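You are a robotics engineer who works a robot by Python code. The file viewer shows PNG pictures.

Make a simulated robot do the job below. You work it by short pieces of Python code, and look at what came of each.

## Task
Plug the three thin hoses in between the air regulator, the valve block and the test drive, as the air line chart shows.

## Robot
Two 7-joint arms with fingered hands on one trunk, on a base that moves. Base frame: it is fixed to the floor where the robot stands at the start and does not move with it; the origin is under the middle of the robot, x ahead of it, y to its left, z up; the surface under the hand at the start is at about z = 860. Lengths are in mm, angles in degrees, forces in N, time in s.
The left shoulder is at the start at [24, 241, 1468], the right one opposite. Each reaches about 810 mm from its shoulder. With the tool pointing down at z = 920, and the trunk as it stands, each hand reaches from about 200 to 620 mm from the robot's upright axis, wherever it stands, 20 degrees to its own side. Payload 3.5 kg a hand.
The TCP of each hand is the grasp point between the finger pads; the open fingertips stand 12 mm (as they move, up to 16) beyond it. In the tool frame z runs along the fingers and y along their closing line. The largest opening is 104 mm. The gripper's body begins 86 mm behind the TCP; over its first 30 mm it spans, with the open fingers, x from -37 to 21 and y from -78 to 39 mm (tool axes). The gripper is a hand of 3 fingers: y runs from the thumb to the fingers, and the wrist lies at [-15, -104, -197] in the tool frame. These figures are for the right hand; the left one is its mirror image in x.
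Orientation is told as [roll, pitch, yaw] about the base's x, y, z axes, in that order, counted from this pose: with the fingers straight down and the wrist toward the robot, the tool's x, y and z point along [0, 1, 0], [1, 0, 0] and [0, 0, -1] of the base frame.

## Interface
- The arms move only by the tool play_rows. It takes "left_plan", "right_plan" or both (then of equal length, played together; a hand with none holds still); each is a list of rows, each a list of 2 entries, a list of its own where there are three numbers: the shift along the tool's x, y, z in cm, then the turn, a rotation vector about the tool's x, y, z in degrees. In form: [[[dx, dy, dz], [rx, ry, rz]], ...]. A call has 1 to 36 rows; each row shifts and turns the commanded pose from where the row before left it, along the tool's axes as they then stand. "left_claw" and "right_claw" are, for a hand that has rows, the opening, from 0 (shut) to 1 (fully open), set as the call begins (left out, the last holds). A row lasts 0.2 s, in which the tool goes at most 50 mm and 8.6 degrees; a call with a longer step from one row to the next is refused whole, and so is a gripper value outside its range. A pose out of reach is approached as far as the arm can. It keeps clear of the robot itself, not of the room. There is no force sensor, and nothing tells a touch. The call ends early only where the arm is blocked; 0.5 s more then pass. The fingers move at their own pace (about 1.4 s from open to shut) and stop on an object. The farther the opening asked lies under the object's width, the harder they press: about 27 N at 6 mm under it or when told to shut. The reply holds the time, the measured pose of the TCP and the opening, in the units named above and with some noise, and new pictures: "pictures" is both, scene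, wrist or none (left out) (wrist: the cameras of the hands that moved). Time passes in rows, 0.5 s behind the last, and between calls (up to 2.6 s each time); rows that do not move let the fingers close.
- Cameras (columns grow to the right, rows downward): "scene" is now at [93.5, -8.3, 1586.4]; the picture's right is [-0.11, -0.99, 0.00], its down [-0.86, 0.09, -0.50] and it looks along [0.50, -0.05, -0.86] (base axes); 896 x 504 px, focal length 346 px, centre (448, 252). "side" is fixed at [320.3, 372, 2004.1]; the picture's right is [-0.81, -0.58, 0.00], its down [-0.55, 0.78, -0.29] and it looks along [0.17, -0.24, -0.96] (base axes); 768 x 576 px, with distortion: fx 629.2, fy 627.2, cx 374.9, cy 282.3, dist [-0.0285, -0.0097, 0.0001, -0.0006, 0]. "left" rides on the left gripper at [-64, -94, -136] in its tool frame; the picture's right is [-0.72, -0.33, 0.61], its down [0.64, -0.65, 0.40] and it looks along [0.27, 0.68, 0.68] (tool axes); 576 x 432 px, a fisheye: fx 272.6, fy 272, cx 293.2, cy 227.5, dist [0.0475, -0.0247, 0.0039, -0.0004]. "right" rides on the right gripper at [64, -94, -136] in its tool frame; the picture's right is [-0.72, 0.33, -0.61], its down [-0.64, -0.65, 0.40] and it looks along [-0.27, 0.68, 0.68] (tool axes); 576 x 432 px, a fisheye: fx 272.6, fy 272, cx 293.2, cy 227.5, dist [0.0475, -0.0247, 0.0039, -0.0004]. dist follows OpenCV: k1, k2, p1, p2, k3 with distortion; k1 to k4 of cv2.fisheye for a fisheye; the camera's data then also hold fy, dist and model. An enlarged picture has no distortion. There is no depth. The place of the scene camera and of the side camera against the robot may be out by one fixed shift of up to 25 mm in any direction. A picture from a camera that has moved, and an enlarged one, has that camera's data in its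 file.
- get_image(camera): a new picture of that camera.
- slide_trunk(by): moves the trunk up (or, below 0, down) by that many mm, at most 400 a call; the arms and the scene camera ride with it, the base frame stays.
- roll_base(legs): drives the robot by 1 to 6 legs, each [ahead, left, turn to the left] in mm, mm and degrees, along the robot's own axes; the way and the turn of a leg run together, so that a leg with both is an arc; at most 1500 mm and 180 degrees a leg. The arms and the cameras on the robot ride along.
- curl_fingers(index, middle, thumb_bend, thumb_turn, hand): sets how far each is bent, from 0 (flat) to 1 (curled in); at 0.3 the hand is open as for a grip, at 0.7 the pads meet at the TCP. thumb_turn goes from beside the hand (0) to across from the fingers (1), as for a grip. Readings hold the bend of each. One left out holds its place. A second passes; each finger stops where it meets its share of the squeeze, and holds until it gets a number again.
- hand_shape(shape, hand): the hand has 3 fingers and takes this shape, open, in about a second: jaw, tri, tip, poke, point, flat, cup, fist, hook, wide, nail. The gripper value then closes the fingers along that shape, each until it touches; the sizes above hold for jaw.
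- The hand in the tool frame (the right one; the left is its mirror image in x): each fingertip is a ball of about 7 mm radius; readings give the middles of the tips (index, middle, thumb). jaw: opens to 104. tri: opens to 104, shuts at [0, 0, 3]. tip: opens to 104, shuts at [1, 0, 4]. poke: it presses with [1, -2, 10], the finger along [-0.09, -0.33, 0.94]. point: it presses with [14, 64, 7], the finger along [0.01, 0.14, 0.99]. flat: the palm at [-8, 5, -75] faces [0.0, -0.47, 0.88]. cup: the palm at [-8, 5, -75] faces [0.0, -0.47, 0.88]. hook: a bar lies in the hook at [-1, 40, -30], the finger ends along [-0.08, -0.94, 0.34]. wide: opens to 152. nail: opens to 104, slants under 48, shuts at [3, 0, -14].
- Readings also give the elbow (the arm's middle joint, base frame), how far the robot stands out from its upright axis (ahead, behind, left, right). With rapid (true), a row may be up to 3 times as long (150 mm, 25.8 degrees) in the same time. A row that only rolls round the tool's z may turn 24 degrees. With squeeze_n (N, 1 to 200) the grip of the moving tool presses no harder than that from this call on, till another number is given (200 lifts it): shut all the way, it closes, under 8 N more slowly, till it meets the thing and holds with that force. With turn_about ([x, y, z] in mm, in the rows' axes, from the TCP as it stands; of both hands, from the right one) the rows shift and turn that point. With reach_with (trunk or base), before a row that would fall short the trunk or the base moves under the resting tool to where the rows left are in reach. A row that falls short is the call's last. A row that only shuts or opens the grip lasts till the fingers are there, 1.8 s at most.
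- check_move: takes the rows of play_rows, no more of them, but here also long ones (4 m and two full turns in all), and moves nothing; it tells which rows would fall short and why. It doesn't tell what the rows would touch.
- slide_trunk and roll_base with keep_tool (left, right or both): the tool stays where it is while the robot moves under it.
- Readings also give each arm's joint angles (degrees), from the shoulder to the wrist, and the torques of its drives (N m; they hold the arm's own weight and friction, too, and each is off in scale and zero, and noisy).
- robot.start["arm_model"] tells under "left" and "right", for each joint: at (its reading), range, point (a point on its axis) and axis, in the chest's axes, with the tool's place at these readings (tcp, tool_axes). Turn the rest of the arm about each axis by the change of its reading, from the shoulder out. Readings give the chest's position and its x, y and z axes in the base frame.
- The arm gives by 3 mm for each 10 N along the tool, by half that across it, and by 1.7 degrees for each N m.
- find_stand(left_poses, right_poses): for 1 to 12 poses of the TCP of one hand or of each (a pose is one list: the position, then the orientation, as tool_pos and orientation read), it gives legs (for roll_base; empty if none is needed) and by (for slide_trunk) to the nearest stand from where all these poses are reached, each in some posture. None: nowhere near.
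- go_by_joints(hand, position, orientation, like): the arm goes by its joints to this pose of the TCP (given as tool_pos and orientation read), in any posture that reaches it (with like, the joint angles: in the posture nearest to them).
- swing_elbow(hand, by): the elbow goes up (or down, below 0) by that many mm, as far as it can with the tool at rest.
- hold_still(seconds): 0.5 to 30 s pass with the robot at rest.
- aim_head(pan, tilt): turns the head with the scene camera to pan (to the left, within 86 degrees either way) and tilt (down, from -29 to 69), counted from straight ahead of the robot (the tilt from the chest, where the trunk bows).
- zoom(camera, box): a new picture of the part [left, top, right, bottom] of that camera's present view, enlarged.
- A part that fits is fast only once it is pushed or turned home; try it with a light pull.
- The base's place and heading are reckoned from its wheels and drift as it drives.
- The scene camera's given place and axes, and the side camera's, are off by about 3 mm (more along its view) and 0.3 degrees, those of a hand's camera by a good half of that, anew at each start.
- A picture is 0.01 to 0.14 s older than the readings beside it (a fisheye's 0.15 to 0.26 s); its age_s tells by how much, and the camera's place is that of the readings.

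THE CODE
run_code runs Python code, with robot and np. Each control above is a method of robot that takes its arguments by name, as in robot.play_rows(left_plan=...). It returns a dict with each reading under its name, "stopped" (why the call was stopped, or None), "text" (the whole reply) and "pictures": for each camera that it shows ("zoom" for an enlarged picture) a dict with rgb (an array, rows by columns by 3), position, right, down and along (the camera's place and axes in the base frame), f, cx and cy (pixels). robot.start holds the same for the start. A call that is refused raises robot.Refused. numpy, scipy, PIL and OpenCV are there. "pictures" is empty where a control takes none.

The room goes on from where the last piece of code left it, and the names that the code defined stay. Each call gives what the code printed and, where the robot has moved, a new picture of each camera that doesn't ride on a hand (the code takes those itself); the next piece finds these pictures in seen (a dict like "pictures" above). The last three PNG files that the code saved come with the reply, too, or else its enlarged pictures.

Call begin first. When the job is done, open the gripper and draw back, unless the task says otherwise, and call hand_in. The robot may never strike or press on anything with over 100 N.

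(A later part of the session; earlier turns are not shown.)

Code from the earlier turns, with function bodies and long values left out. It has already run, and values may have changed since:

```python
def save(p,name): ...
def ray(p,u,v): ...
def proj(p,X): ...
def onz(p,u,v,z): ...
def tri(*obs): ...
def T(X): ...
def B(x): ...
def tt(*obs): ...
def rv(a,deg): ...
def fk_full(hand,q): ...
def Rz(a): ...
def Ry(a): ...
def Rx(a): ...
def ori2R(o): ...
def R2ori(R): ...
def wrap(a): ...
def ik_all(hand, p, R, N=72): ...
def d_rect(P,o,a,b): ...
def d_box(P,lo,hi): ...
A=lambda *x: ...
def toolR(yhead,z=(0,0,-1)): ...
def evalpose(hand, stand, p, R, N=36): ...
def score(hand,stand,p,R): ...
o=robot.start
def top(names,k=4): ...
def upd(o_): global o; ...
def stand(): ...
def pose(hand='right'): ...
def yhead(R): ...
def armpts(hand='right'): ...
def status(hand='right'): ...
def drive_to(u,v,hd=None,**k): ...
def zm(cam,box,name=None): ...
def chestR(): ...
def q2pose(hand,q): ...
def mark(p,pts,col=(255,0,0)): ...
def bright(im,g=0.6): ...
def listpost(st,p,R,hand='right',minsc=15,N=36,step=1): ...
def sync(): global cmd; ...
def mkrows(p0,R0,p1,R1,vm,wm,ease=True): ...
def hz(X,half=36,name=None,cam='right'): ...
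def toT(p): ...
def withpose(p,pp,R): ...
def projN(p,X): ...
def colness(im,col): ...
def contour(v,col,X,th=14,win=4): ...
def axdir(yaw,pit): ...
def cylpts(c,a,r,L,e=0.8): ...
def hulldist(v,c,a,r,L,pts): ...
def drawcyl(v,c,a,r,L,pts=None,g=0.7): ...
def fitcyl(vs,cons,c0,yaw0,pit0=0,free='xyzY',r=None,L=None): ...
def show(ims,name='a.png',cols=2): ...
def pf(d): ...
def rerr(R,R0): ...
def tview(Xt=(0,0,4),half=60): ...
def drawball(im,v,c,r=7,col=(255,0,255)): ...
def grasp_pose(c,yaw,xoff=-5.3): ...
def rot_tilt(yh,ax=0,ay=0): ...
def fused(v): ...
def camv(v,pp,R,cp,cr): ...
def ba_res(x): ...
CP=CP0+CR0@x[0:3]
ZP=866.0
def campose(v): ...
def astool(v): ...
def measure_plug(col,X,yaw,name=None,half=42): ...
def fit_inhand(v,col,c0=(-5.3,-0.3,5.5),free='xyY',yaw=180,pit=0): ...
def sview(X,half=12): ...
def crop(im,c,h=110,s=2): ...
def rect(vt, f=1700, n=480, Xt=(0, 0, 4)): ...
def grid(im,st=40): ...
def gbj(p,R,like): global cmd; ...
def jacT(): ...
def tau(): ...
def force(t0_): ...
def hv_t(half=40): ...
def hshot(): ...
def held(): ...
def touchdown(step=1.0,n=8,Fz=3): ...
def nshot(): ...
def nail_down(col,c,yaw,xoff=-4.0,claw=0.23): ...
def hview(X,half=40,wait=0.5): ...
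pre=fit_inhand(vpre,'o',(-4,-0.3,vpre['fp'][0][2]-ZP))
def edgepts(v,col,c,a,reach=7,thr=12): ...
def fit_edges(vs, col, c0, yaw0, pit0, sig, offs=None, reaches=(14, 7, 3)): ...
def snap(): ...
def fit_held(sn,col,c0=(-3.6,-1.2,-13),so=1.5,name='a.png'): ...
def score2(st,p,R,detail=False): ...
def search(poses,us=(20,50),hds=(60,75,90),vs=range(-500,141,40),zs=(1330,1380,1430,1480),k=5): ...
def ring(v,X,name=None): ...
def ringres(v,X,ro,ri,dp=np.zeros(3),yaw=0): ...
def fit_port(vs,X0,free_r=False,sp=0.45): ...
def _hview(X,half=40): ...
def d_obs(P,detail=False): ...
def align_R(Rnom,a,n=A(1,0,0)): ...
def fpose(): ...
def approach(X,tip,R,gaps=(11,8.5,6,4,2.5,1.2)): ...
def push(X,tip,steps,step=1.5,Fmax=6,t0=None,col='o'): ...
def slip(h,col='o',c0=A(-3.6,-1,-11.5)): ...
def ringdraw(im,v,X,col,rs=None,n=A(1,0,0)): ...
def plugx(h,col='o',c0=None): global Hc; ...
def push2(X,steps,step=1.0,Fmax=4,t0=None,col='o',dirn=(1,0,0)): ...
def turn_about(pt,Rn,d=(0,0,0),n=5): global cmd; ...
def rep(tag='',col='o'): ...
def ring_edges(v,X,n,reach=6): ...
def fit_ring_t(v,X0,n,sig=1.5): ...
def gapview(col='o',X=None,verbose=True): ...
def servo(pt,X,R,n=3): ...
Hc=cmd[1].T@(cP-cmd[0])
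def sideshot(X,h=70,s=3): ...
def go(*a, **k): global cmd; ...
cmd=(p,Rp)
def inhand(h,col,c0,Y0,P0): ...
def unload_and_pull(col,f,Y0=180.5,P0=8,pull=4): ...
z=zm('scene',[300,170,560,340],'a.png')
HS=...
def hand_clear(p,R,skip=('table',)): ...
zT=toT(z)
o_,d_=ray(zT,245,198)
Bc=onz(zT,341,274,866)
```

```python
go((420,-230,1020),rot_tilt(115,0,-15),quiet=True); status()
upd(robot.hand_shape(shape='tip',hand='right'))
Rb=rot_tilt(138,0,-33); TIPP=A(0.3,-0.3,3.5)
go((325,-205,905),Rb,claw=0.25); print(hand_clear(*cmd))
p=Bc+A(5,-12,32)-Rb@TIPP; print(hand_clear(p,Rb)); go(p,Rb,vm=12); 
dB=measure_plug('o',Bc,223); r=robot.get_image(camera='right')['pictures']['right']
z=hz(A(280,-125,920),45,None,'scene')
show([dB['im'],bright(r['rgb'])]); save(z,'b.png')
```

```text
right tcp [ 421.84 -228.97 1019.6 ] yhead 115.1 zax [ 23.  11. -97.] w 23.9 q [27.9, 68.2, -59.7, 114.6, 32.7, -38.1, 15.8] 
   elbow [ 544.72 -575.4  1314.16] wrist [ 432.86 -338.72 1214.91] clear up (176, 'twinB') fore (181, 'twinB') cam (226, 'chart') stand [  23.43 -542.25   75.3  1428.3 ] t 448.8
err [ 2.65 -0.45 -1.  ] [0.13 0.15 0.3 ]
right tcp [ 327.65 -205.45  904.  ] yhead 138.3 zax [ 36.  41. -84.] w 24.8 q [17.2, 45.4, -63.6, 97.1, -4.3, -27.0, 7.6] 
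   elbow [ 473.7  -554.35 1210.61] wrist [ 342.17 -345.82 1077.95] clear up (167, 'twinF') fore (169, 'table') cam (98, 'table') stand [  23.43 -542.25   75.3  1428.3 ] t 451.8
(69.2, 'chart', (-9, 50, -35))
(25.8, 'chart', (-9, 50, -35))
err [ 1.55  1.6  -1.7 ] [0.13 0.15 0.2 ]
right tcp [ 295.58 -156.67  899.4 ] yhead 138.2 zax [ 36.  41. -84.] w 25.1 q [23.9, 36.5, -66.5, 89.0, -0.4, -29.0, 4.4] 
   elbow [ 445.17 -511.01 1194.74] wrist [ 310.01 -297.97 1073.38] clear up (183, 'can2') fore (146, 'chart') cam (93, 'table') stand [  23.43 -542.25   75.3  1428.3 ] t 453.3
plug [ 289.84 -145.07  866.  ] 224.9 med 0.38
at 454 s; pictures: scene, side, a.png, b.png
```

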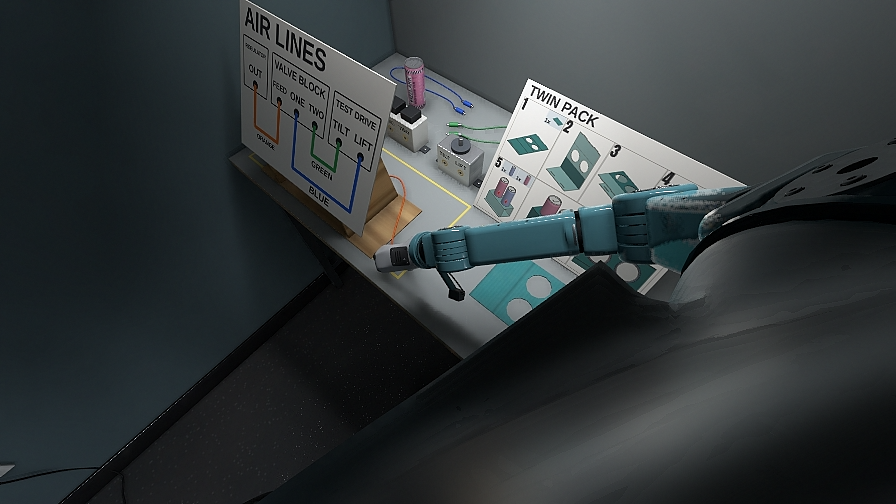

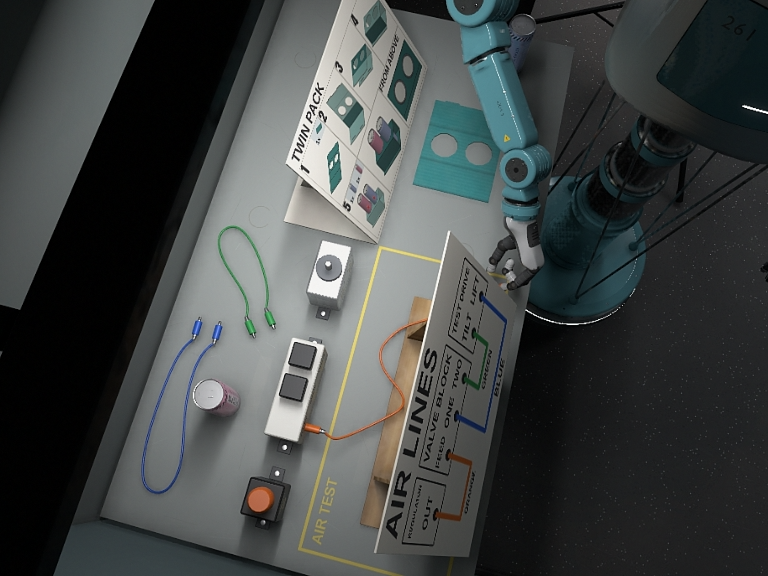

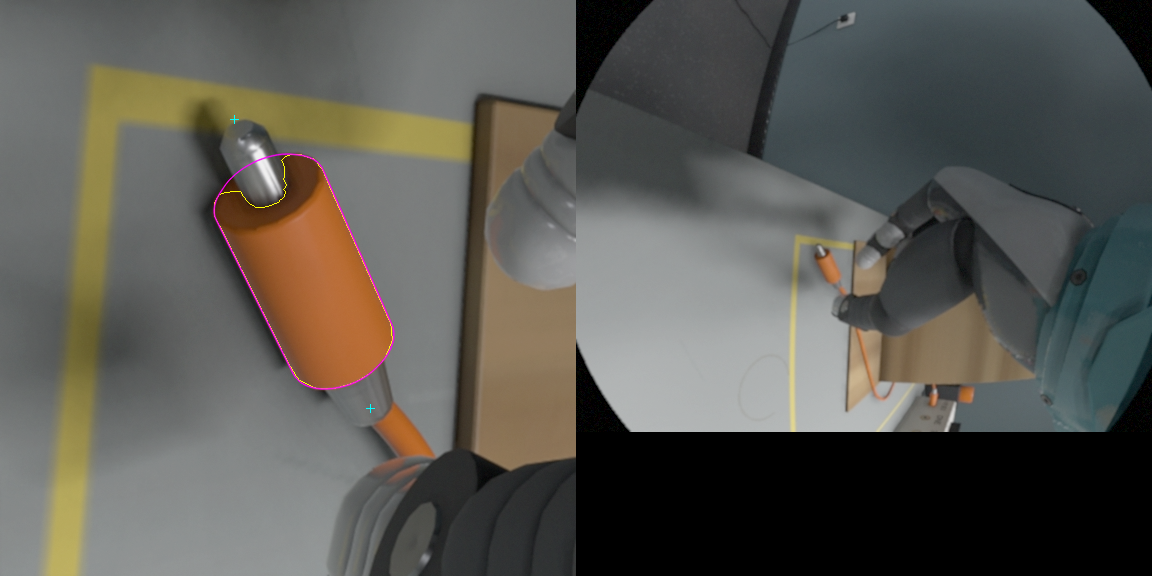

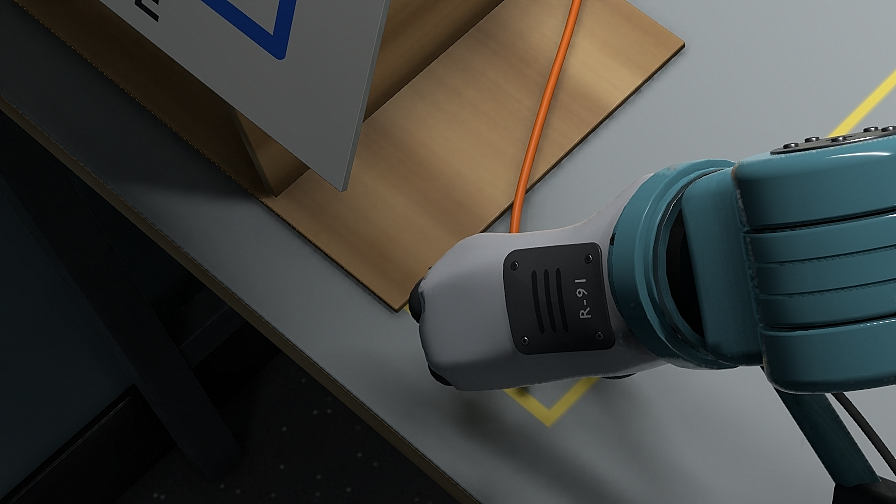

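```python
Rb=rot_tilt(136,0,-33); X=dB['c']+A(0,0,8)
go(X+A(0,0,14)-Rb@TIPP,Rb,vm=8,quiet=True); print(hand_clear(*cmd))
print(servo(TIPP,X,Rb,2))
t0_=touchdown(n=10,Fz=2.5); sh=[hshot()]
go(claw=0.0,squeeze_n=5,hold=6,quiet=True); print(o['right_gripper_width'],o['right_fingertips']); sh.append(hshot())
go(d=(0,0,8),vm=4,hold=1,quiet=True); print(o['right_gripper_width']); sh.append(hshot())
show([grid(bright(s_['rgb'])) for s_ in sh],cols=3)
```

```text
(23.2, 'chart', (-9, 50, -35))
[ 1.06  0.16 -1.49]
  877.2 [ 290.14 -145.86  876.3 ] [ 0.28 -0.97  1.03]
  876.2 [ 289.47 -146.46  875.2 ] [ 0.45 -1.78  2.31]
  875.2 [ 289.15 -145.9   873.9 ] [ 0.31 -0.26  0.54]
  874.2 [ 289.3  -146.07  873.1 ] [ 0.58 -2.92  3.19]
3.7 [[0.8, 9.0, 4.8], [-9.0, -2.9, -57.1], [0.1, -13.1, 3.1]]
3.7
at 463 s; pictures: scene, side, a.png
```

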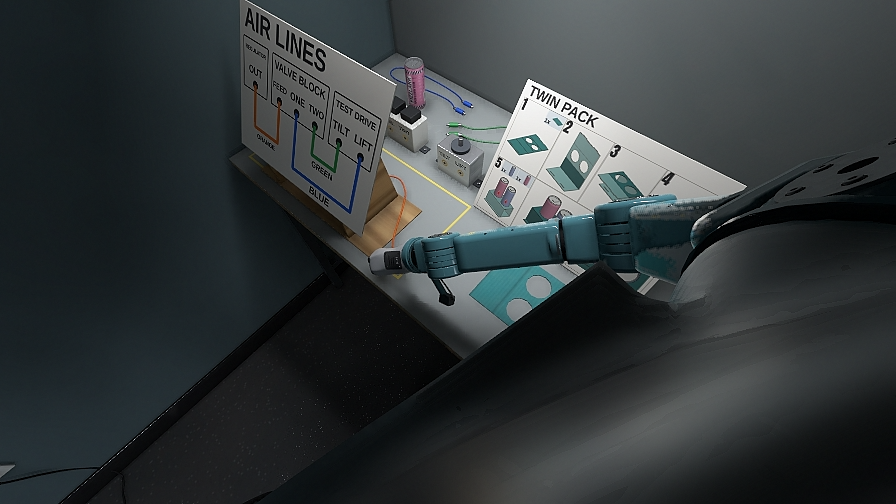

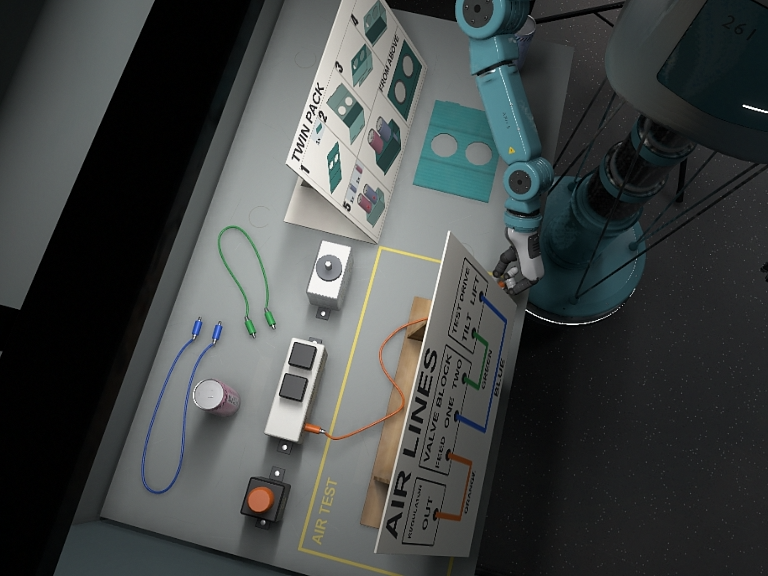

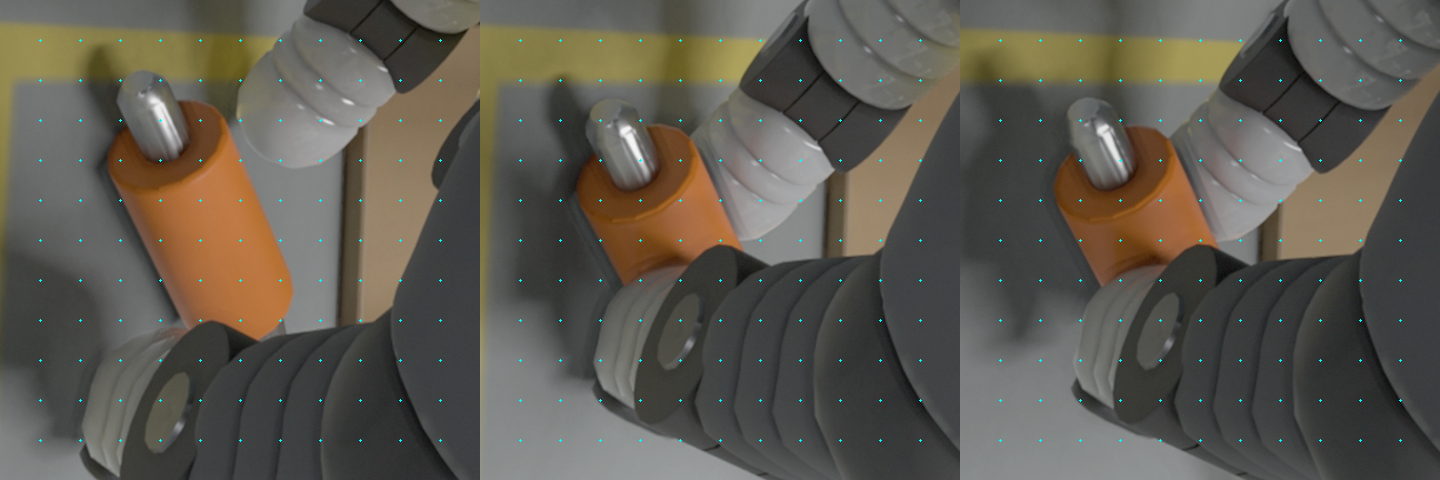

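```python
zc=cmd[0][2]-3
for c,yh in (((325,-178),145),((375,-205),162),((418,-215),178)):
    R=rot_tilt(yh,0,-33); p=A(c[0],c[1],zc); print(hand_clear(p,R)); go(p,R,vm=12,wm=3.5,quiet=True); print(o['right_gripper_width']); status()
go(d=(0,0,-4),vm=3,quiet=True); go(claw=0.26,hold=4,quiet=True); go(d=(0,0,35),vm=10,quiet=True)
dB=measure_plug('o',(418,-215,866),268); show([dB['im']])
```

```text
(56.6, 'chart', (-9, 50, -35))
3.7
right tcp [ 324.17 -176.94  878.7 ] yhead 145.0 zax [ 31.  45. -84.] w 3.7 q [26.0, 41.7, -72.3, 84.4, 0.8, -16.2, 3.5] 
   elbow [ 466.96 -516.88 1211.52] wrist [ 356.53 -315.4  1051.52] clear up (173, 'twinF') fore (143, 'table') cam (73, 'table') stand [  23.43 -542.25   75.3  1428.7 ] t 464.3
(109.2, 'chart', (-9, 50, -35))
3.5
right tcp [ 377.67 -204.35  879.7 ] yhead 162.1 zax [ 17.  51. -84.] w 3.5 q [43.0, 50.5, -96.9, 77.8, 6.3, 8.3, 1.8] 
   elbow [ 507.89 -496.83 1267.21] wrist [ 448.33 -326.34 1053.26] clear up (168, 'twinB') fore (120, 'twinF') cam (75, 'table') stand [  23.43 -542.25   75.3  1428.7 ] t 465.9
(44.5, 'twinF', (np.float64(65.4145387940944), np.float64(-97.22119814614142), np.float64(-138.90028698523088)))
3.5
right tcp [ 419.08 -214.59  880.  ] yhead 177.9 zax [  2.  55. -84.] w 3.5 q [50.9, 49.0, -108.1, 62.6, -1.3, 32.4, 3.5] 
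   elbow [ 508.43 -475.51 1280.94] wrist [ 519.83 -314.31 1052.31] clear up (176, 'twinB') fore (57, 'twinF') cam (46, 'twinF') stand [  23.43 -542.25   75.3  1428.7 ] t 467.5
plug [ 421.37 -213.41  866.  ] 266.5 med 0.45
at 473 s; pictures: scene, side, a.png
```

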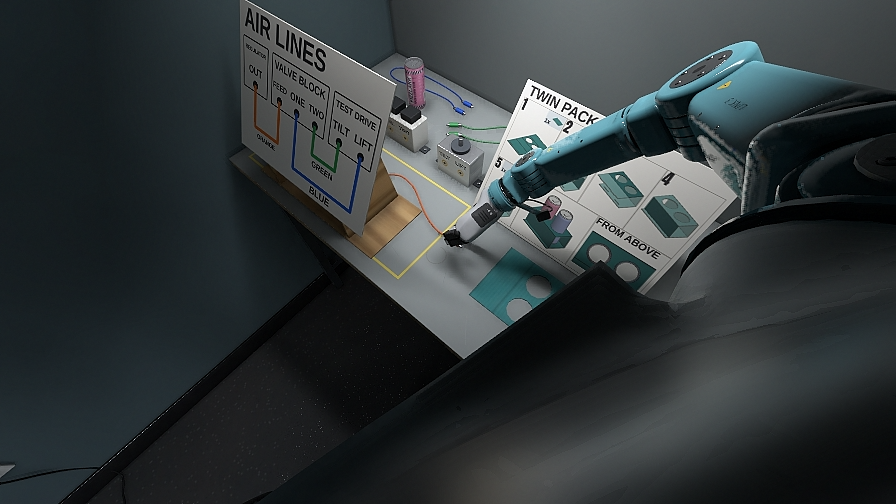

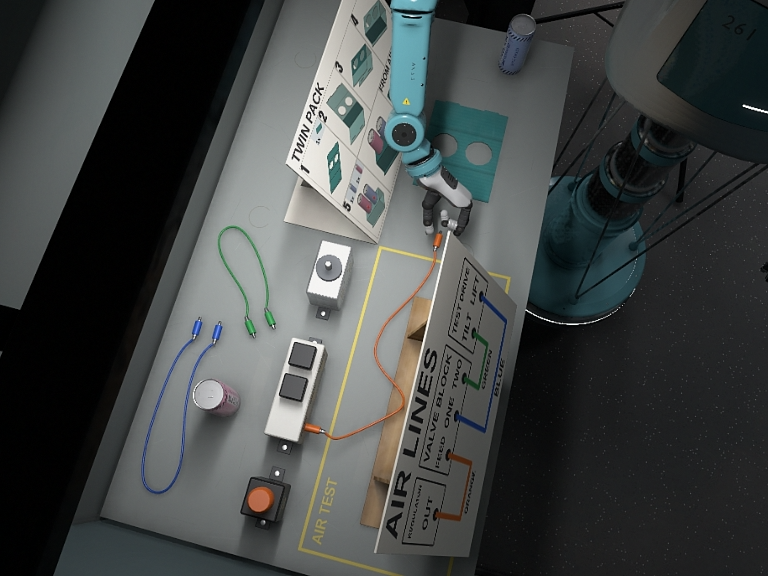

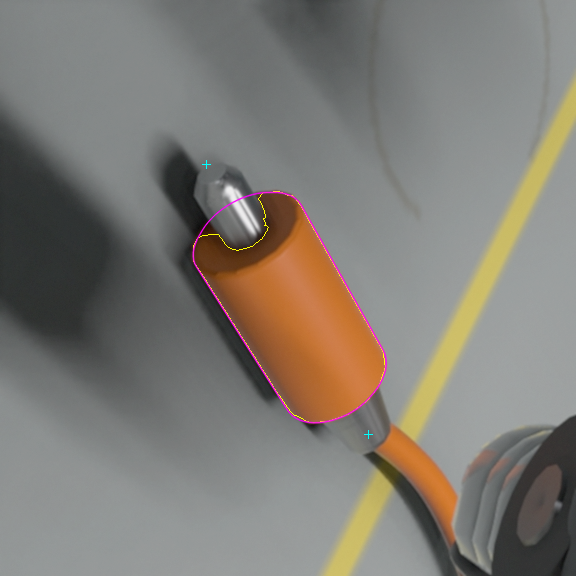

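```python
go((380,-260,1010),rot_tilt(150,0,-15),vm=20,wm=4)
Rg=rot_tilt(-3.5,0,-4); pg=dB['c']-Rg@A(-4.5,-0.3,-13); print(hand_clear(pg,Rg),hand_clear(pg+A(0,0,60),Rg),hand_clear(pg+A(0,0,130),Rg))
listpost(stand(),pg,Rg,N=18); print(); listpost(stand(),(420,-290,1000),toolR(70),N=18)
```

```text
err [ 1.56  1.22 -0.3 ] [ 0.35 -0.2  -0.2 ]
right tcp [ 381.56 -258.78 1009.7 ] yhead 149.8 zax [ 13.  23. -96.] w 26.4 q [97.0, 61.4, -147.8, 111.3, 7.1, -2.4, 39.1] 
   elbow [ 554.07 -489.66 1420.83] wrist [ 453.34 -345.13 1203.22] clear up (265, 'twinB') fore (187, 'twinF') cam (208, 'twinF') stand [  23.43 -542.25   75.3  1428.7 ] t 475.0
(19.3, 'chart', (np.float64(65.4145387940944), np.float64(-97.22119814614142), np.float64(-138.90028698523088))) (1.4, 'chart', (np.float64(65.4145387940944), np.float64(-97.22119814614142), np.float64(-138.90028698523088))) (10.1, 'chart', (np.float64(65.4145387940944), np.float64(-97.22119814614142), np.float64(-138.90028698523088)))
   [  61.   17. -128.   56.   60.  -68.  145.] [ 391. -359. 1272.] 42 19
   [  53.   22. -107.   56.   45.  -75.  139.] [ 401. -386. 1247.] 42 33
   [ 43.  23. -86.  56.  29. -81. 131.] [ 398. -413. 1219.] 42 34
   [ 34.  20. -64.  56.  12. -85. 122.] [ 382. -437. 1193.] 42 30
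   [ 26.  15. -44.  56.  -4. -85. 112.] [ 355. -454. 1171.] 42 30
   [ 21.   7. -25.  56. -21. -83. 102.] [ 320. -464. 1157.] 42 30
   [ 18.  -1.  -7.  56. -37. -79.  94.] [ 282. -463. 1152.] 42 22
   [ 19. -10.  11.  56. -53. -72.  86.] [ 245. -454. 1156.] 16 13
   [  61.   17. -128.   56. -120.   68.  -35.] [ 391. -359. 1272.] 42 19
   [  53.   22. -107.   56. -135.   75.  -41.] [ 401. -386. 1247.] 42 29
   [  43.   23.  -86.   56. -151.   81.  -49.] [ 398. -413. 1219.] 42 13
   [ 18.  -1.  -7.  56. 143.  79. -86.] [ 282. -463. 1152.] 42 21
   [ 19. -10.  11.  56. 127.  72. -94.] [ 245. -454. 1156.] 16 13

   [  82.   67. -135.  123.    4.  -52.  108.] [ 555. -524. 1389.] 180 12
   [ 34.  72. -79. 123.   9. -54.  85.] [ 549. -586. 1334.] 180 21
   [ -3.  63. -34. 123.  13. -57.  64.] [ 517. -635. 1274.] 166 21
   [-15.  47. -13. 123.  15. -62.  43.] [ 463. -665. 1218.] 180 21
   [-18.  30.  -1. 123.  15. -66.  24.] [ 395. -672. 1171.] 123 21
   [-16.  13.   9. 123.  13. -71.   5.] [ 319. -656. 1140.] 92 21
   [-12.  -3.  20. 123.  10. -74. -14.] [ 246. -618. 1128.] 54 20
at 475 s; pictures: scene, side
```

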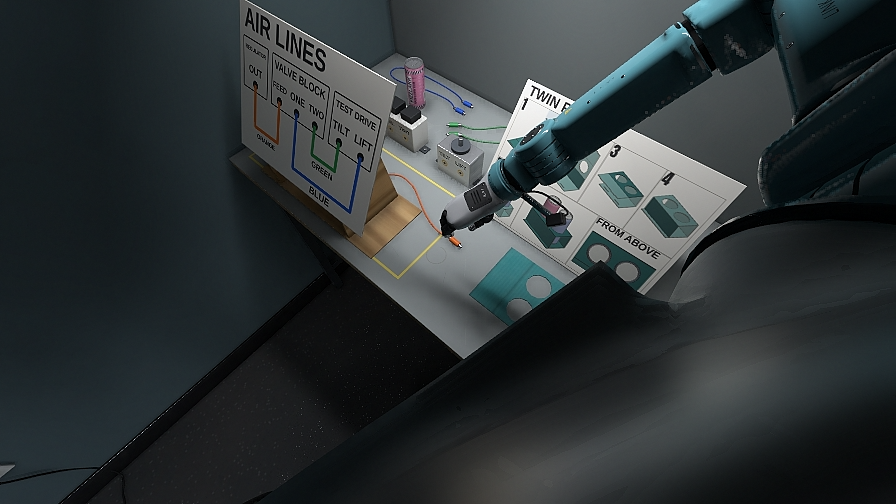

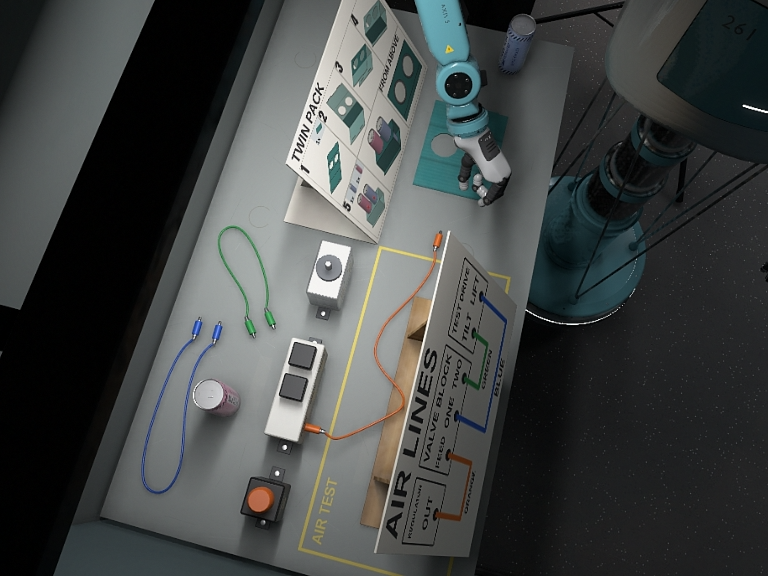

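```python
gbj((410,-280,1040),100,[25,66,-55,118,45,-48,25])
upd(robot.hand_shape(shape='nail',hand='right'))
go((421,-280,960),45,claw=0.23,vm=20,wm=5)
Rg=toolR(-2); pg=dB['c']-Rg@A(-4.5,-0.3,-13); print(hand_clear(pg,Rg),hand_clear(pg+A(0,0,28),Rg),hand_clear(pg+A(0,-30,40),Rg))
go(pg+A(0,-30,40),Rg,vm=15,wm=5)
dB=measure_plug('o',dB['c'],266.5)
z=hz(A(330,-130,1020),50,'b.png','scene'); show([dB['im']])
```

```text
right tcp [ 409.53 -280.1  1041.1 ] yhead 100.0 zax [  -0.    0. -100.] w 26.4 q [18.5, 77.7, -52.8, 123.1, 37.0, -35.9, 35.9] 
   elbow [ 555.51 -610.86 1350.96] wrist [ 442.99 -380.96 1237.53] clear up (201, 'twinB') fore (198, 'twinB') cam (256, 'chart') stand [  23.43 -542.25   75.3  1428.6 ] t 478.0
err [0.29 0.9  0.1 ] [ 0.    0.14 -0.2 ]
right tcp [ 421.29 -279.1   960.1 ] yhead 44.8 zax [  -0.    0. -100.] w 24.2 q [3.4, 50.3, -41.4, 115.4, 0.5, -74.7, 84.7] 
   elbow [ 484.84 -604.93 1222.31] wrist [ 358.6  -363.93 1156.23] clear up (163, 'twinB') fore (169, 'twinB') cam (174, 'chart') stand [  23.43 -542.25   75.3  1428.8 ] t 481.8
(23.4, 'chart', (np.float64(65.4145387940944), np.float64(-97.22119814614142), np.float64(-138.90028698523088))) (15.8, 'chart', (np.float64(65.4145387940944), np.float64(-97.22119814614142), np.float64(-138.90028698523088))) (42.5, 'chart', (np.float64(65.4145387940944), np.float64(-97.22119814614142), np.float64(-138.90028698523088)))
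err [-1.14  0.95  0.3 ] [ 0.   0.  -0.3]
right tcp [ 420.69 -237.97  893.3 ] yhead -2.3 zax [   0.    0. -100.] w 24.3 q [14.3, 20.9, -35.8, 82.5, -10.1, -94.1, 108.7] 
   elbow [ 374.8  -513.91 1152.7 ] wrist [ 314.81 -247.89 1089.35] clear up (139, 'can2') fore (97, 'chart') cam (43, 'chart') stand [  23.43 -542.25   75.3  1427.7 ] t 484.3
plug [ 421.24 -213.04  866.  ] 266.5 med 0.58
at 485 s; pictures: scene, side, b.png, a.png
```

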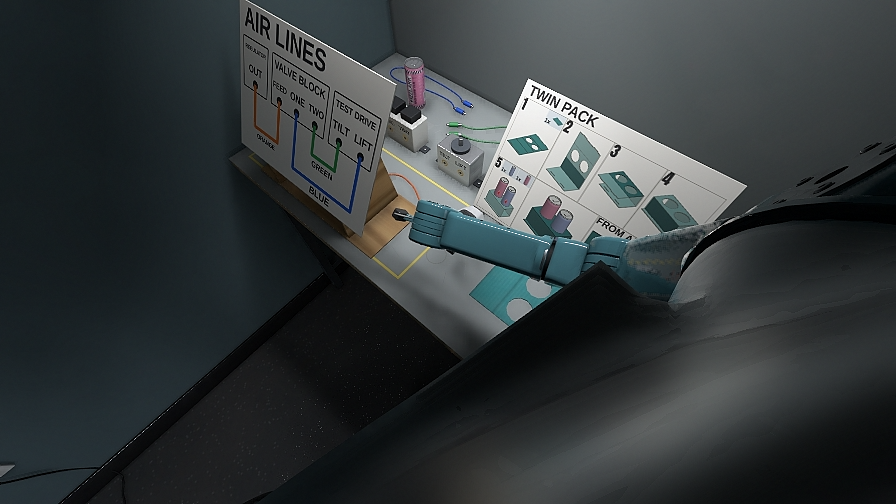

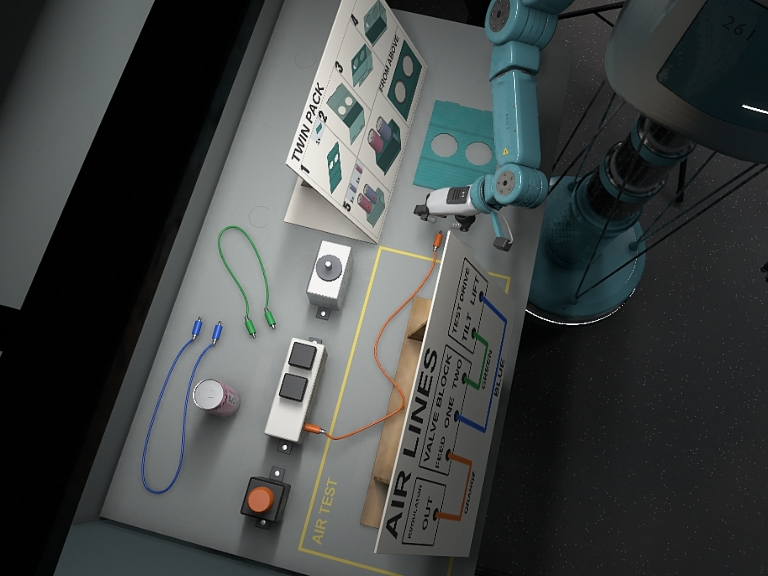

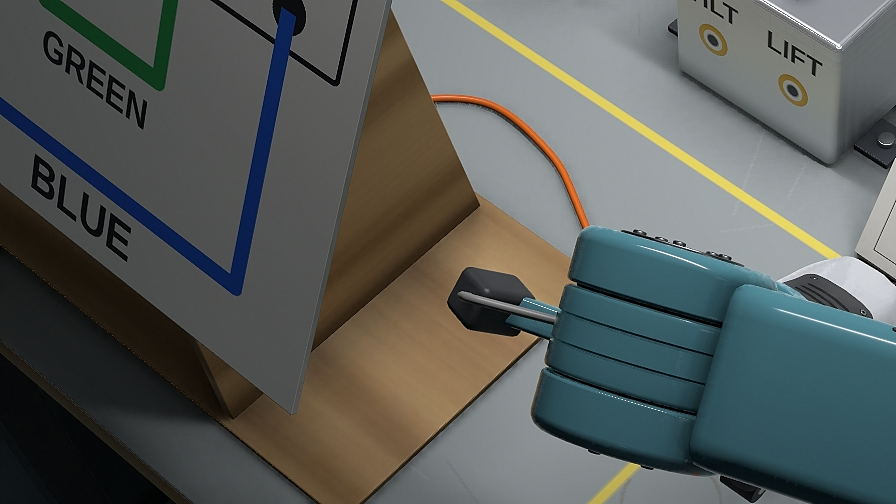

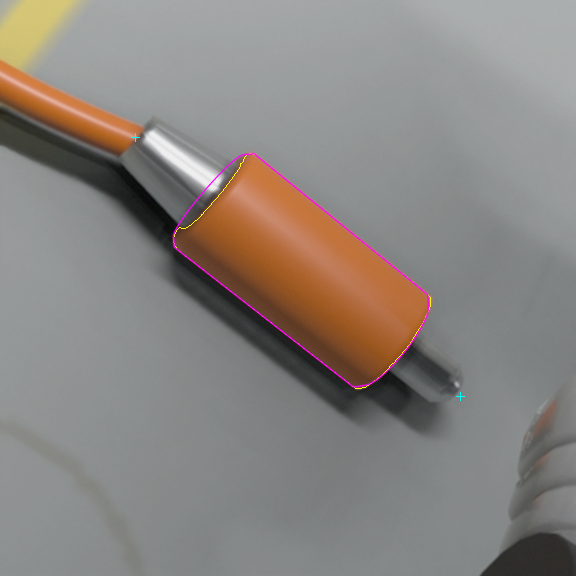

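```python
def nail_grab(col,c,yaw,xoff=-4.5,claw=0.23,sq=7,yh=None,zhover=878):
    global t0_,Hc,pre
    gR=toolR(yaw+90 if yh is None else yh); gp=A(*c)-gR@A(xoff,-0.3,-13)
    go((gp[0],gp[1],zhover),gR,vm=10,quiet=True,claw=claw)
    go((gp[0],gp[1],863),vm=6,quiet=True)
    v=hview(c,42); dd=fit_inhand(v,col,(xoff,-0.3,v['fp'][0][2]-ZP))
    corr=cmd[1]@A(dd['c'][0]-xoff,dd['c'][1]+0.3,0); print('fused',v['fp'][0],'corr',corr)
    if np.linalg.norm(corr)>4: show([dd['im']]); raise RuntimeError('plug not where expected')
    go(d=(corr[0],corr[1],-5),vm=5,hold=1,quiet=True)
    t0_=touchdown(n=11); sh=[nshot()]; pre=fit_edges([dict(sh[0])],col,A(xoff,-0.3,-13.3),180,0,[3,3,0.5,5,0.3])
    go(claw=0.0,squeeze_n=sq,hold=6,quiet=True); print(o['right_gripper_width'],o['right_fingertips'])
    go(d=(0,0,12),vm=6,hold=2,quiet=True); print(o['right_gripper_width'],o['right_fingertips']); h=nshot()
    f=fit_edges([dict(h)],col,pre['c']+A(0,-0.7,1),pre['Y'],0,[3,0.8,0.8,2,3]); Hc=f['c'].copy()
    show(pre['ims']+f['ims']); return f
fB=nail_grab('o',dB['c'],266.5,yh=-3,zhover=874)
```

```text
in hand [-4.54 -0.76 -3.08] yaw 180.25 pit 0 med 1.94
fused [ 421.68 -208.8   862.92] corr [-0.46 -0.02  0.  ]
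  857.0 [ 421.13 -209.59  856.4 ] [ 1.04 -0.23 -1.44]
  856.0 [ 421.74 -207.47  855.7 ] [ 0.95 -0.18 -1.4 ]
  855.0 [ 421.73 -209.72  854.7 ] [ 0.77 -0.14 -0.97]
  854.0 [ 420.87 -207.78  853.3 ] [ 0.96 -0.1  -1.52]
  853.0 [ 421.34 -207.96  853.1 ] [ 0.84 -0.4   0.13]
  852.0 [ 421.47 -207.9   852.7 ] [ 1.5  -0.32  0.52]
  851.0 [ 421.56 -207.94  852.9 ] [2.22 0.03 3.73]
c [ -4.33  -1.1  -13.68] Y 180.1 P -0.0 tip [-26.63  -1.14 -13.68] sd [0.11 0.17 0.22 0.26 0.29] n [264] med [0.09]
8.4 [[2.5, 9.7, -14.0], [-9.2, -3.4, -56.8], [1.9, -12.8, -14.0]]
7.2 [[2.9, 9.4, -12.9], [-9.3, -2.8, -59.3], [2.1, -13.4, -14.9]]
c [ -4.31  -1.53 -13.03] Y 180.1 P -1.2 tip [-26.61  -1.57 -13.51] sd [0.18 0.27 0.34 0.99 1.28] n [182] med [0.11]
at 496 s; pictures: scene, side, a.png
```

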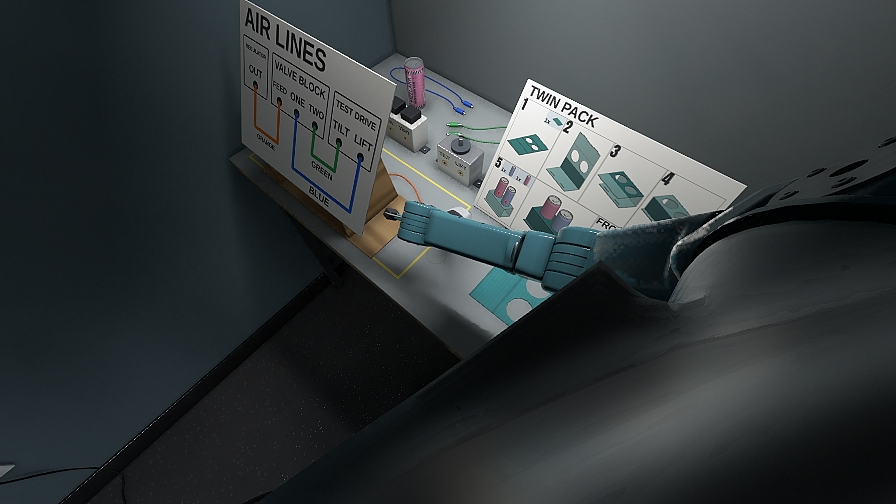

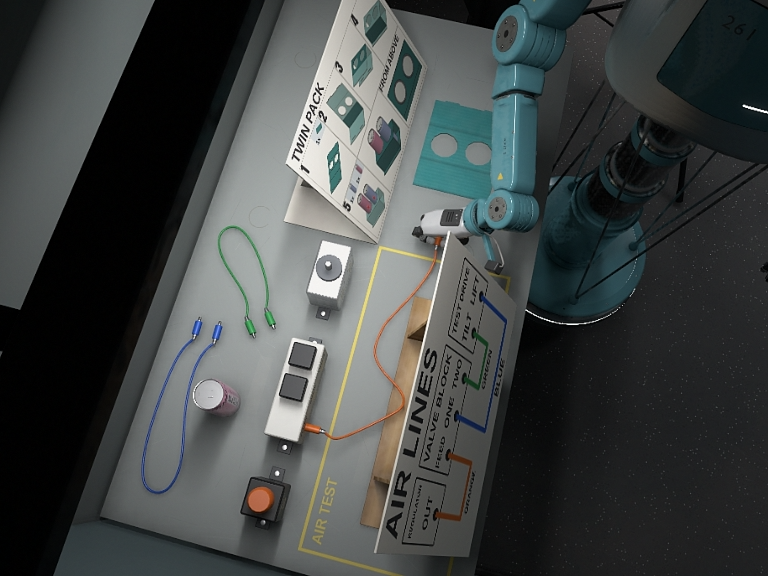

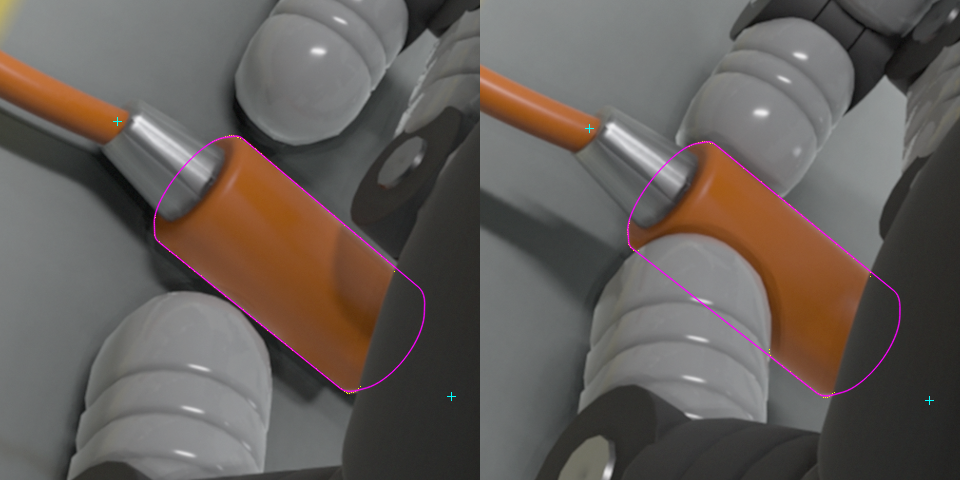

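```python
for p,yh in (((440,-210,875),25),((470,-200,910),60),((505,-170,960),90)):
    print(hand_clear(p,toolR(yh))); go(p,yh,vm=15,wm=4,quiet=True); held(); status()
go((540,-120,985),rot_tilt(90,8,0),vm=15,wm=4); held()
listpost(stand(),cmd[0],cmd[1],N=36,minsc=60)
for st in [(36,20,75.3,1428),(36,60,75.3,1428),(36,100,75.3,1428)]:
    print(st,score2(st,(541,324,887),rot_tilt(90,10,0)),score2(st,(535,365,910),rot_tilt(90,10,0)),score2(st,(545,324,885),rot_tilt(90,10,-8)))
```

```text
(55.4, 'twinF', (-9, 50, -35))
right tcp [ 440.73 -210.26  874.9 ] yhead 25.1 zax [   0.    0. -100.] w 7.5 q [15.5, 28.8, -42.0, 80.4, -6.4, -72.6, 92.5] 
   elbow [ 410.35 -523.14 1168.35] wrist [ 351.3  -267.35 1071.05] clear up (148, 'can2') fore (115, 'chart') cam (65, 'prop') stand [  23.43 -542.25   75.3  1428.2 ] t 497.4
(64.0, 'twinF', (-9, 50, -35))
right tcp [ 469.45 -200.74  909.7 ] yhead 59.5 zax [   0.   -0. -100.] w 7.5 q [17.9, 46.1, -47.9, 87.9, 10.3, -48.8, 65.8] 
   elbow [ 482.23 -548.91 1219.02] wrist [ 429.62 -298.44 1105.52] clear up (163, 'twinF') fore (157, 'chart') cam (126, 'chart') stand [  23.43 -542.25   75.3  1428.5 ] t 499.7
(76.9, 'twinF', (0, -35, -22))
right tcp [ 504.58 -170.11  960.7 ] yhead 90.1 zax [  -0.    0. -100.] w 7.5 q [38.5, 57.2, -66.4, 79.9, 57.0, -27.6, 14.4] 
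   elbow [ 527.5  -521.2  1287.96] wrist [ 521.36 -274.35 1156.01] clear up (167, 'twinB') fore (105, 'twinF') cam (155, 'chart') stand [  23.43 -542.25   75.3  1428.4 ] t 502.0
err [ 0.06 -0.4   0.3 ] [0.  0.  0.2]
right tcp [ 540.06 -120.4   985.3 ] yhead 90.2 zax [  0. -14. -99.] w 7.5 q [51.7, 46.6, -66.8, 58.5, 74.7, -42.1, -7.4] 
   elbow [ 505.85 -453.11 1293.51] wrist [ 555.86 -196.5  1193.33] clear up (186, 'twinB') fore (92, 'twinB') cam (105, 'chart') stand [  23.43 -542.25   75.3  1428.4 ] t 503.5
   [  76.   44. -119.   56.  112.  -24.  -11.] [ 504. -418. 1358.] 84 28
   [  70.   46. -105.   56.  100.  -29.   -8.] [ 507. -429. 1342.] 84 42
   [ 63.  47. -92.  56.  91. -33.  -8.] [ 506. -438. 1326.] 84 54
   [ 57.  46. -78.  56.  82. -38.  -8.] [ 503. -446. 1309.] 84 54
   [ 51.  45. -65.  56.  75. -43. -10.] [ 497. -452. 1291.] 84 54
   [ 46.  43. -52.  56.  68. -48. -12.] [ 489. -456. 1275.] 84 54
   [ 41.  40. -40.  56.  61. -52. -15.] [ 478. -457. 1259.] 84 54
   [ 38.  36. -29.  56.  54. -56. -18.] [ 465. -456. 1245.] 84 54
   [ 36.  32. -19.  56.  47. -60. -21.] [ 451. -453. 1232.] 84 54
   [ 34.  27. -10.  56.  40. -63. -25.] [ 436. -448. 1222.] 84 50
   [ 34.  23.  -1.  56.  33. -66. -30.] [ 420. -440. 1214.] 84 46
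   [ 34.  18.   8.  56.  26. -68. -34.] [ 404. -431. 1209.] 84 41
   [ 35.  14.  17.  56.  19. -70. -39.] [ 388. -420. 1207.] 84 37
   [ 37.  10.  25.  56.  12. -72. -44.] [ 374. -408. 1208.] 84 33
   [ 39.   6.  34.  56.   5. -72. -49.] [ 360. -396. 1213.] 84 29
   [ 42.   3.  43.  56.  -2. -72. -54.] [ 348. -383. 1219.] 84 26
   [ 45.  -1.  52.  56. -10. -72. -59.] [ 338. -369. 1229.] 84 22
   [ 49.  -3.  61.  56. -17. -71. -64.] [ 330. -356. 1241.] 84 20
   [ 79.  -1. 126.  56. -65. -49. -92.] [ 352. -305. 1354.] 84 21
   [ 79.  -1. 126.  56. 115.  49.  88.] [ 352. -305. 1354.] 84 21
(36, 20, 75.3, 1428) (np.float64(56.306167245781964), (array([ 42.,  55., -83.,  67.,  75., -23.,   2.]), array([ 532.,   48., 1286.]), 65, 64)) (np.float64(62.41827432916807), (array([ 51.,  52., -91.,  65.,  78., -25.,   3.]), array([ 528.,   79., 1298.]), 71, 56)) (np.float64(62.01891355565387), (array([ 42.,  55., -85.,  72.,  49., -25.,  24.]), array([ 532.,   48., 1286.]), 65, 62))
(36, 60, 75.3, 1428) (np.float64(57.433389385389276), (array([ 24.,  59., -61.,  76.,  65., -27.,   2.]), array([ 533.,   37., 1273.]), 57, 68)) (np.float64(67.10094568613417), (array([ 36.,  58., -72.,  74.,  67., -29.,   6.]), array([ 536.,   70., 1286.]), 67, 70)) (np.float64(63.87238012523326), (array([ 33.,  61., -77.,  80.,  41., -26.,  27.]), array([ 540.,   50., 1288.]), 69, 64))
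(36, 100, 75.3, 1428) (np.float64(57.67037927397715), (array([  9.,  62., -47.,  82.,  61., -27.,   1.]), array([ 533.,   37., 1273.]), 58, 62)) (np.float64(68.94531226039965), (array([ 24.,  62., -60.,  82.,  61., -29.,   7.]), array([ 541.,   70., 1287.]), 69, 62)) (np.float64(64.80667426352568), (array([ 19.,  65., -63.,  86.,  36., -26.,  27.]), array([ 542.,   51., 1288.]), 70, 58))
at 504 s; pictures: scene, side
```

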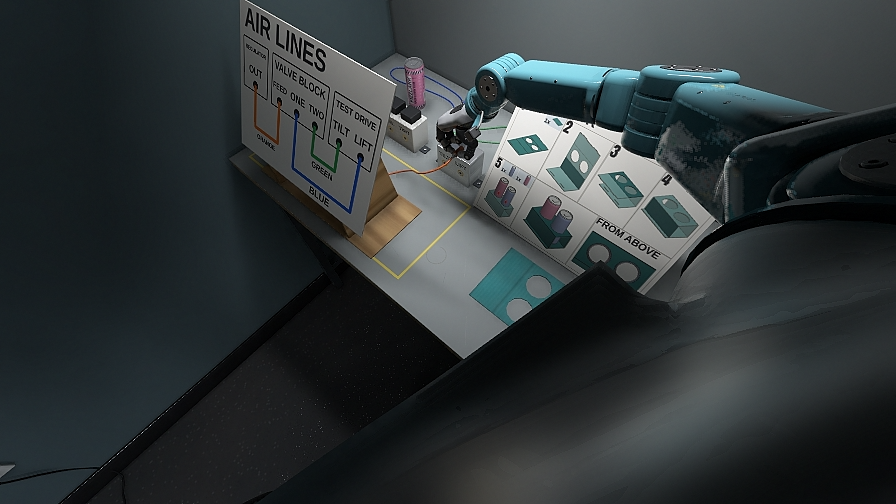

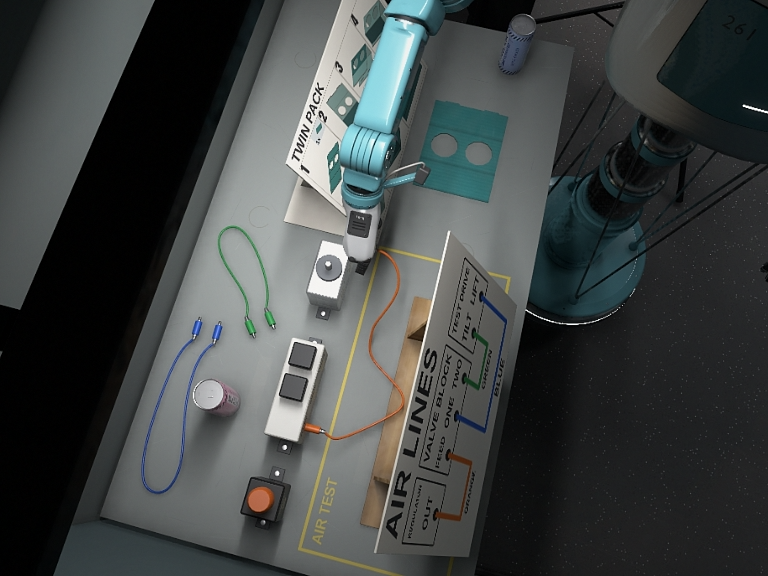

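```python
drive_to(36,-410,keep_tool='right'); sync(); status(); held()
go((542,-120,985),rot_tilt(90,8,0),quiet=True)
drive_to(36,-250); sync(); status(); held(); ims=[zm('side',[280,260,480,520])['rgb']]
drive_to(36,-110); sync(); status(); held(); ims.append(zm('side',[280,260,480,520])['rgb'])
show(ims)
```

```text
right tcp [ 537.11 -115.28  984.9 ] yhead 90.5 zax [ -0. -14. -99.] w 7.5 q [36.0, 70.7, -66.7, 92.7, 63.7, -33.5, 13.2] 
   elbow [ 564.21 -433.18 1332.68] wrist [ 554.82 -190.47 1193.49] clear up (181, 'twinB') fore (93, 'twinB') cam (100, 'chart') stand [  36.67 -407.24   75.3  1428.3 ] t 506.7
right tcp [541.91  37.41 983.9 ] yhead 89.9 zax [ -0. -14. -99.] w 8.2 q [35.6, 71.6, -66.7, 92.7, 64.4, -32.8, 12.8] 
   elbow [ 565.52 -279.16 1336.8 ] wrist [ 559.51  -37.92 1194.86] clear up (184, 'twinB') fore (95, 'chart') cam (63, 'rib') stand [  37.16 -250.19   75.3  1429.5 ] t 509.0
right tcp [542.56 173.14 984.7 ] yhead 89.9 zax [ -0. -14. -99.] w 8.3 q [35.6, 71.6, -66.7, 92.7, 64.4, -32.8, 12.8] 
   elbow [ 564.21 -144.9  1336.61] wrist [ 558.11   96.61 1195.11] clear up (112, 'chart') fore (94, 'chart') cam (69, 'chart') stand [  36.93 -112.29   75.3  1429.4 ] t 510.9
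at 511 s; pictures: scene, side, a.png
```

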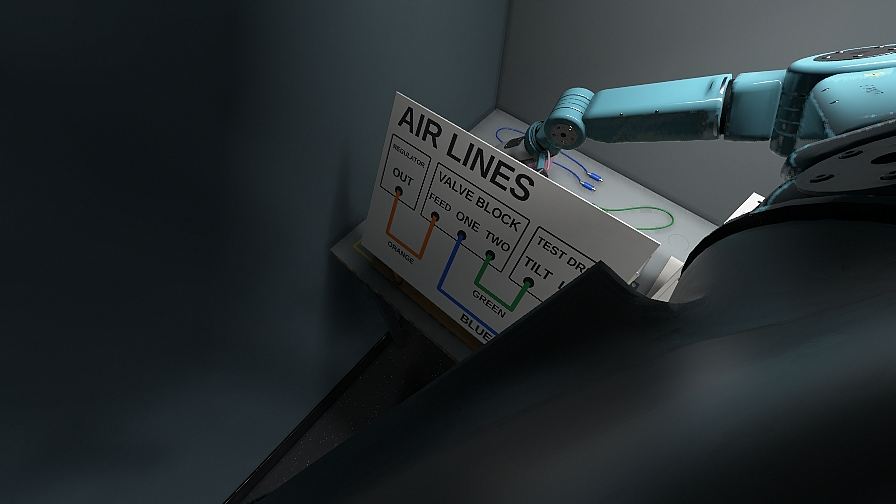

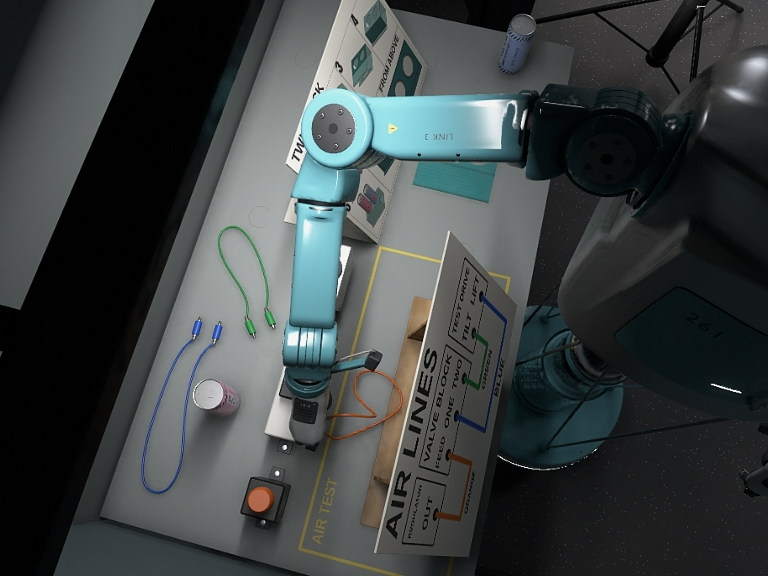

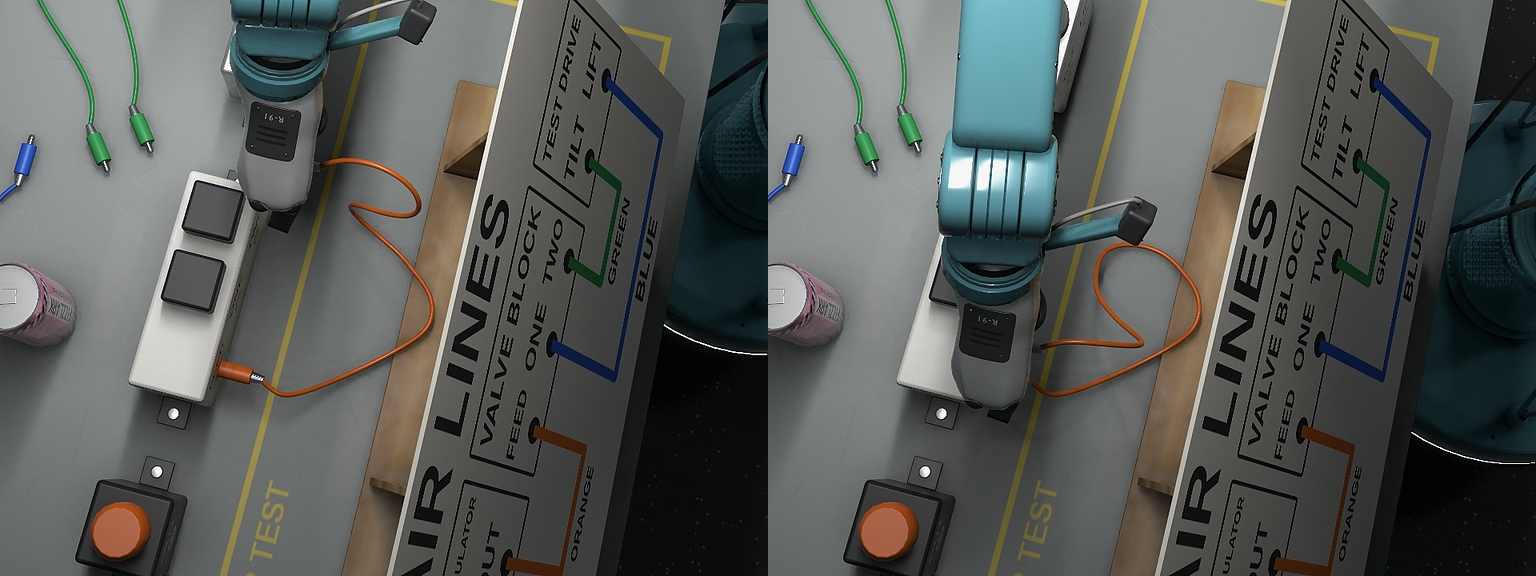

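```python
drive_to(36,32); sync(); status(); held(); print(o['stands out'])
XO=A(567.8,323.5,899.6); Rins=rot_tilt(90,10,0)
for p in ((535,362,935),(535,366,890)): print(hand_clear(p,Rins))
go((535,362,935),Rins,vm=12,wm=4); pv=[hview(XO,40)]
r=robot.get_image(camera='right')['pictures']['right']
show([bright(pv[0]['rgb']),bright(r['rgb'])])
```

```text
right tcp [540.97 319.95 983.9 ] yhead 90.0 zax [ -0. -14. -99.] w 7.9 q [35.6, 71.6, -66.7, 92.7, 64.4, -32.8, 12.8] 
   elbow [ 564.09    3.68 1336.49] wrist [ 557.54  245.16 1194.94] clear up (106, 'chart') fore (93, 'chart') cam (61, 'rib') stand [  36.51   34.17   75.4  1429.3 ] t 512.8
[462.0, 240.0, 369.0, 582.0]
(19.4, 'wallL', (-12, 38, -70))
(15.4, 'wallL', (-12, 38, -70))
err [-1.13 -0.54  0.7 ] [ 0.2  -0.1   0.12]
right tcp [533.87 361.46 935.7 ] yhead 90.1 zax [  0. -17. -99.] w 7.4 q [38.2, 58.1, -67.6, 76.5, 65.5, -34.1, 6.3] 
   elbow [ 538.96   52.67 1290.06] wrist [ 548.8   292.98 1146.76] clear up (69, 'chart') fore (79, 'chart') cam (62, 'rib') stand [  36.49   34.4    75.4  1428.6 ] t 514.7
at 515 s; pictures: scene, side, a.png
```

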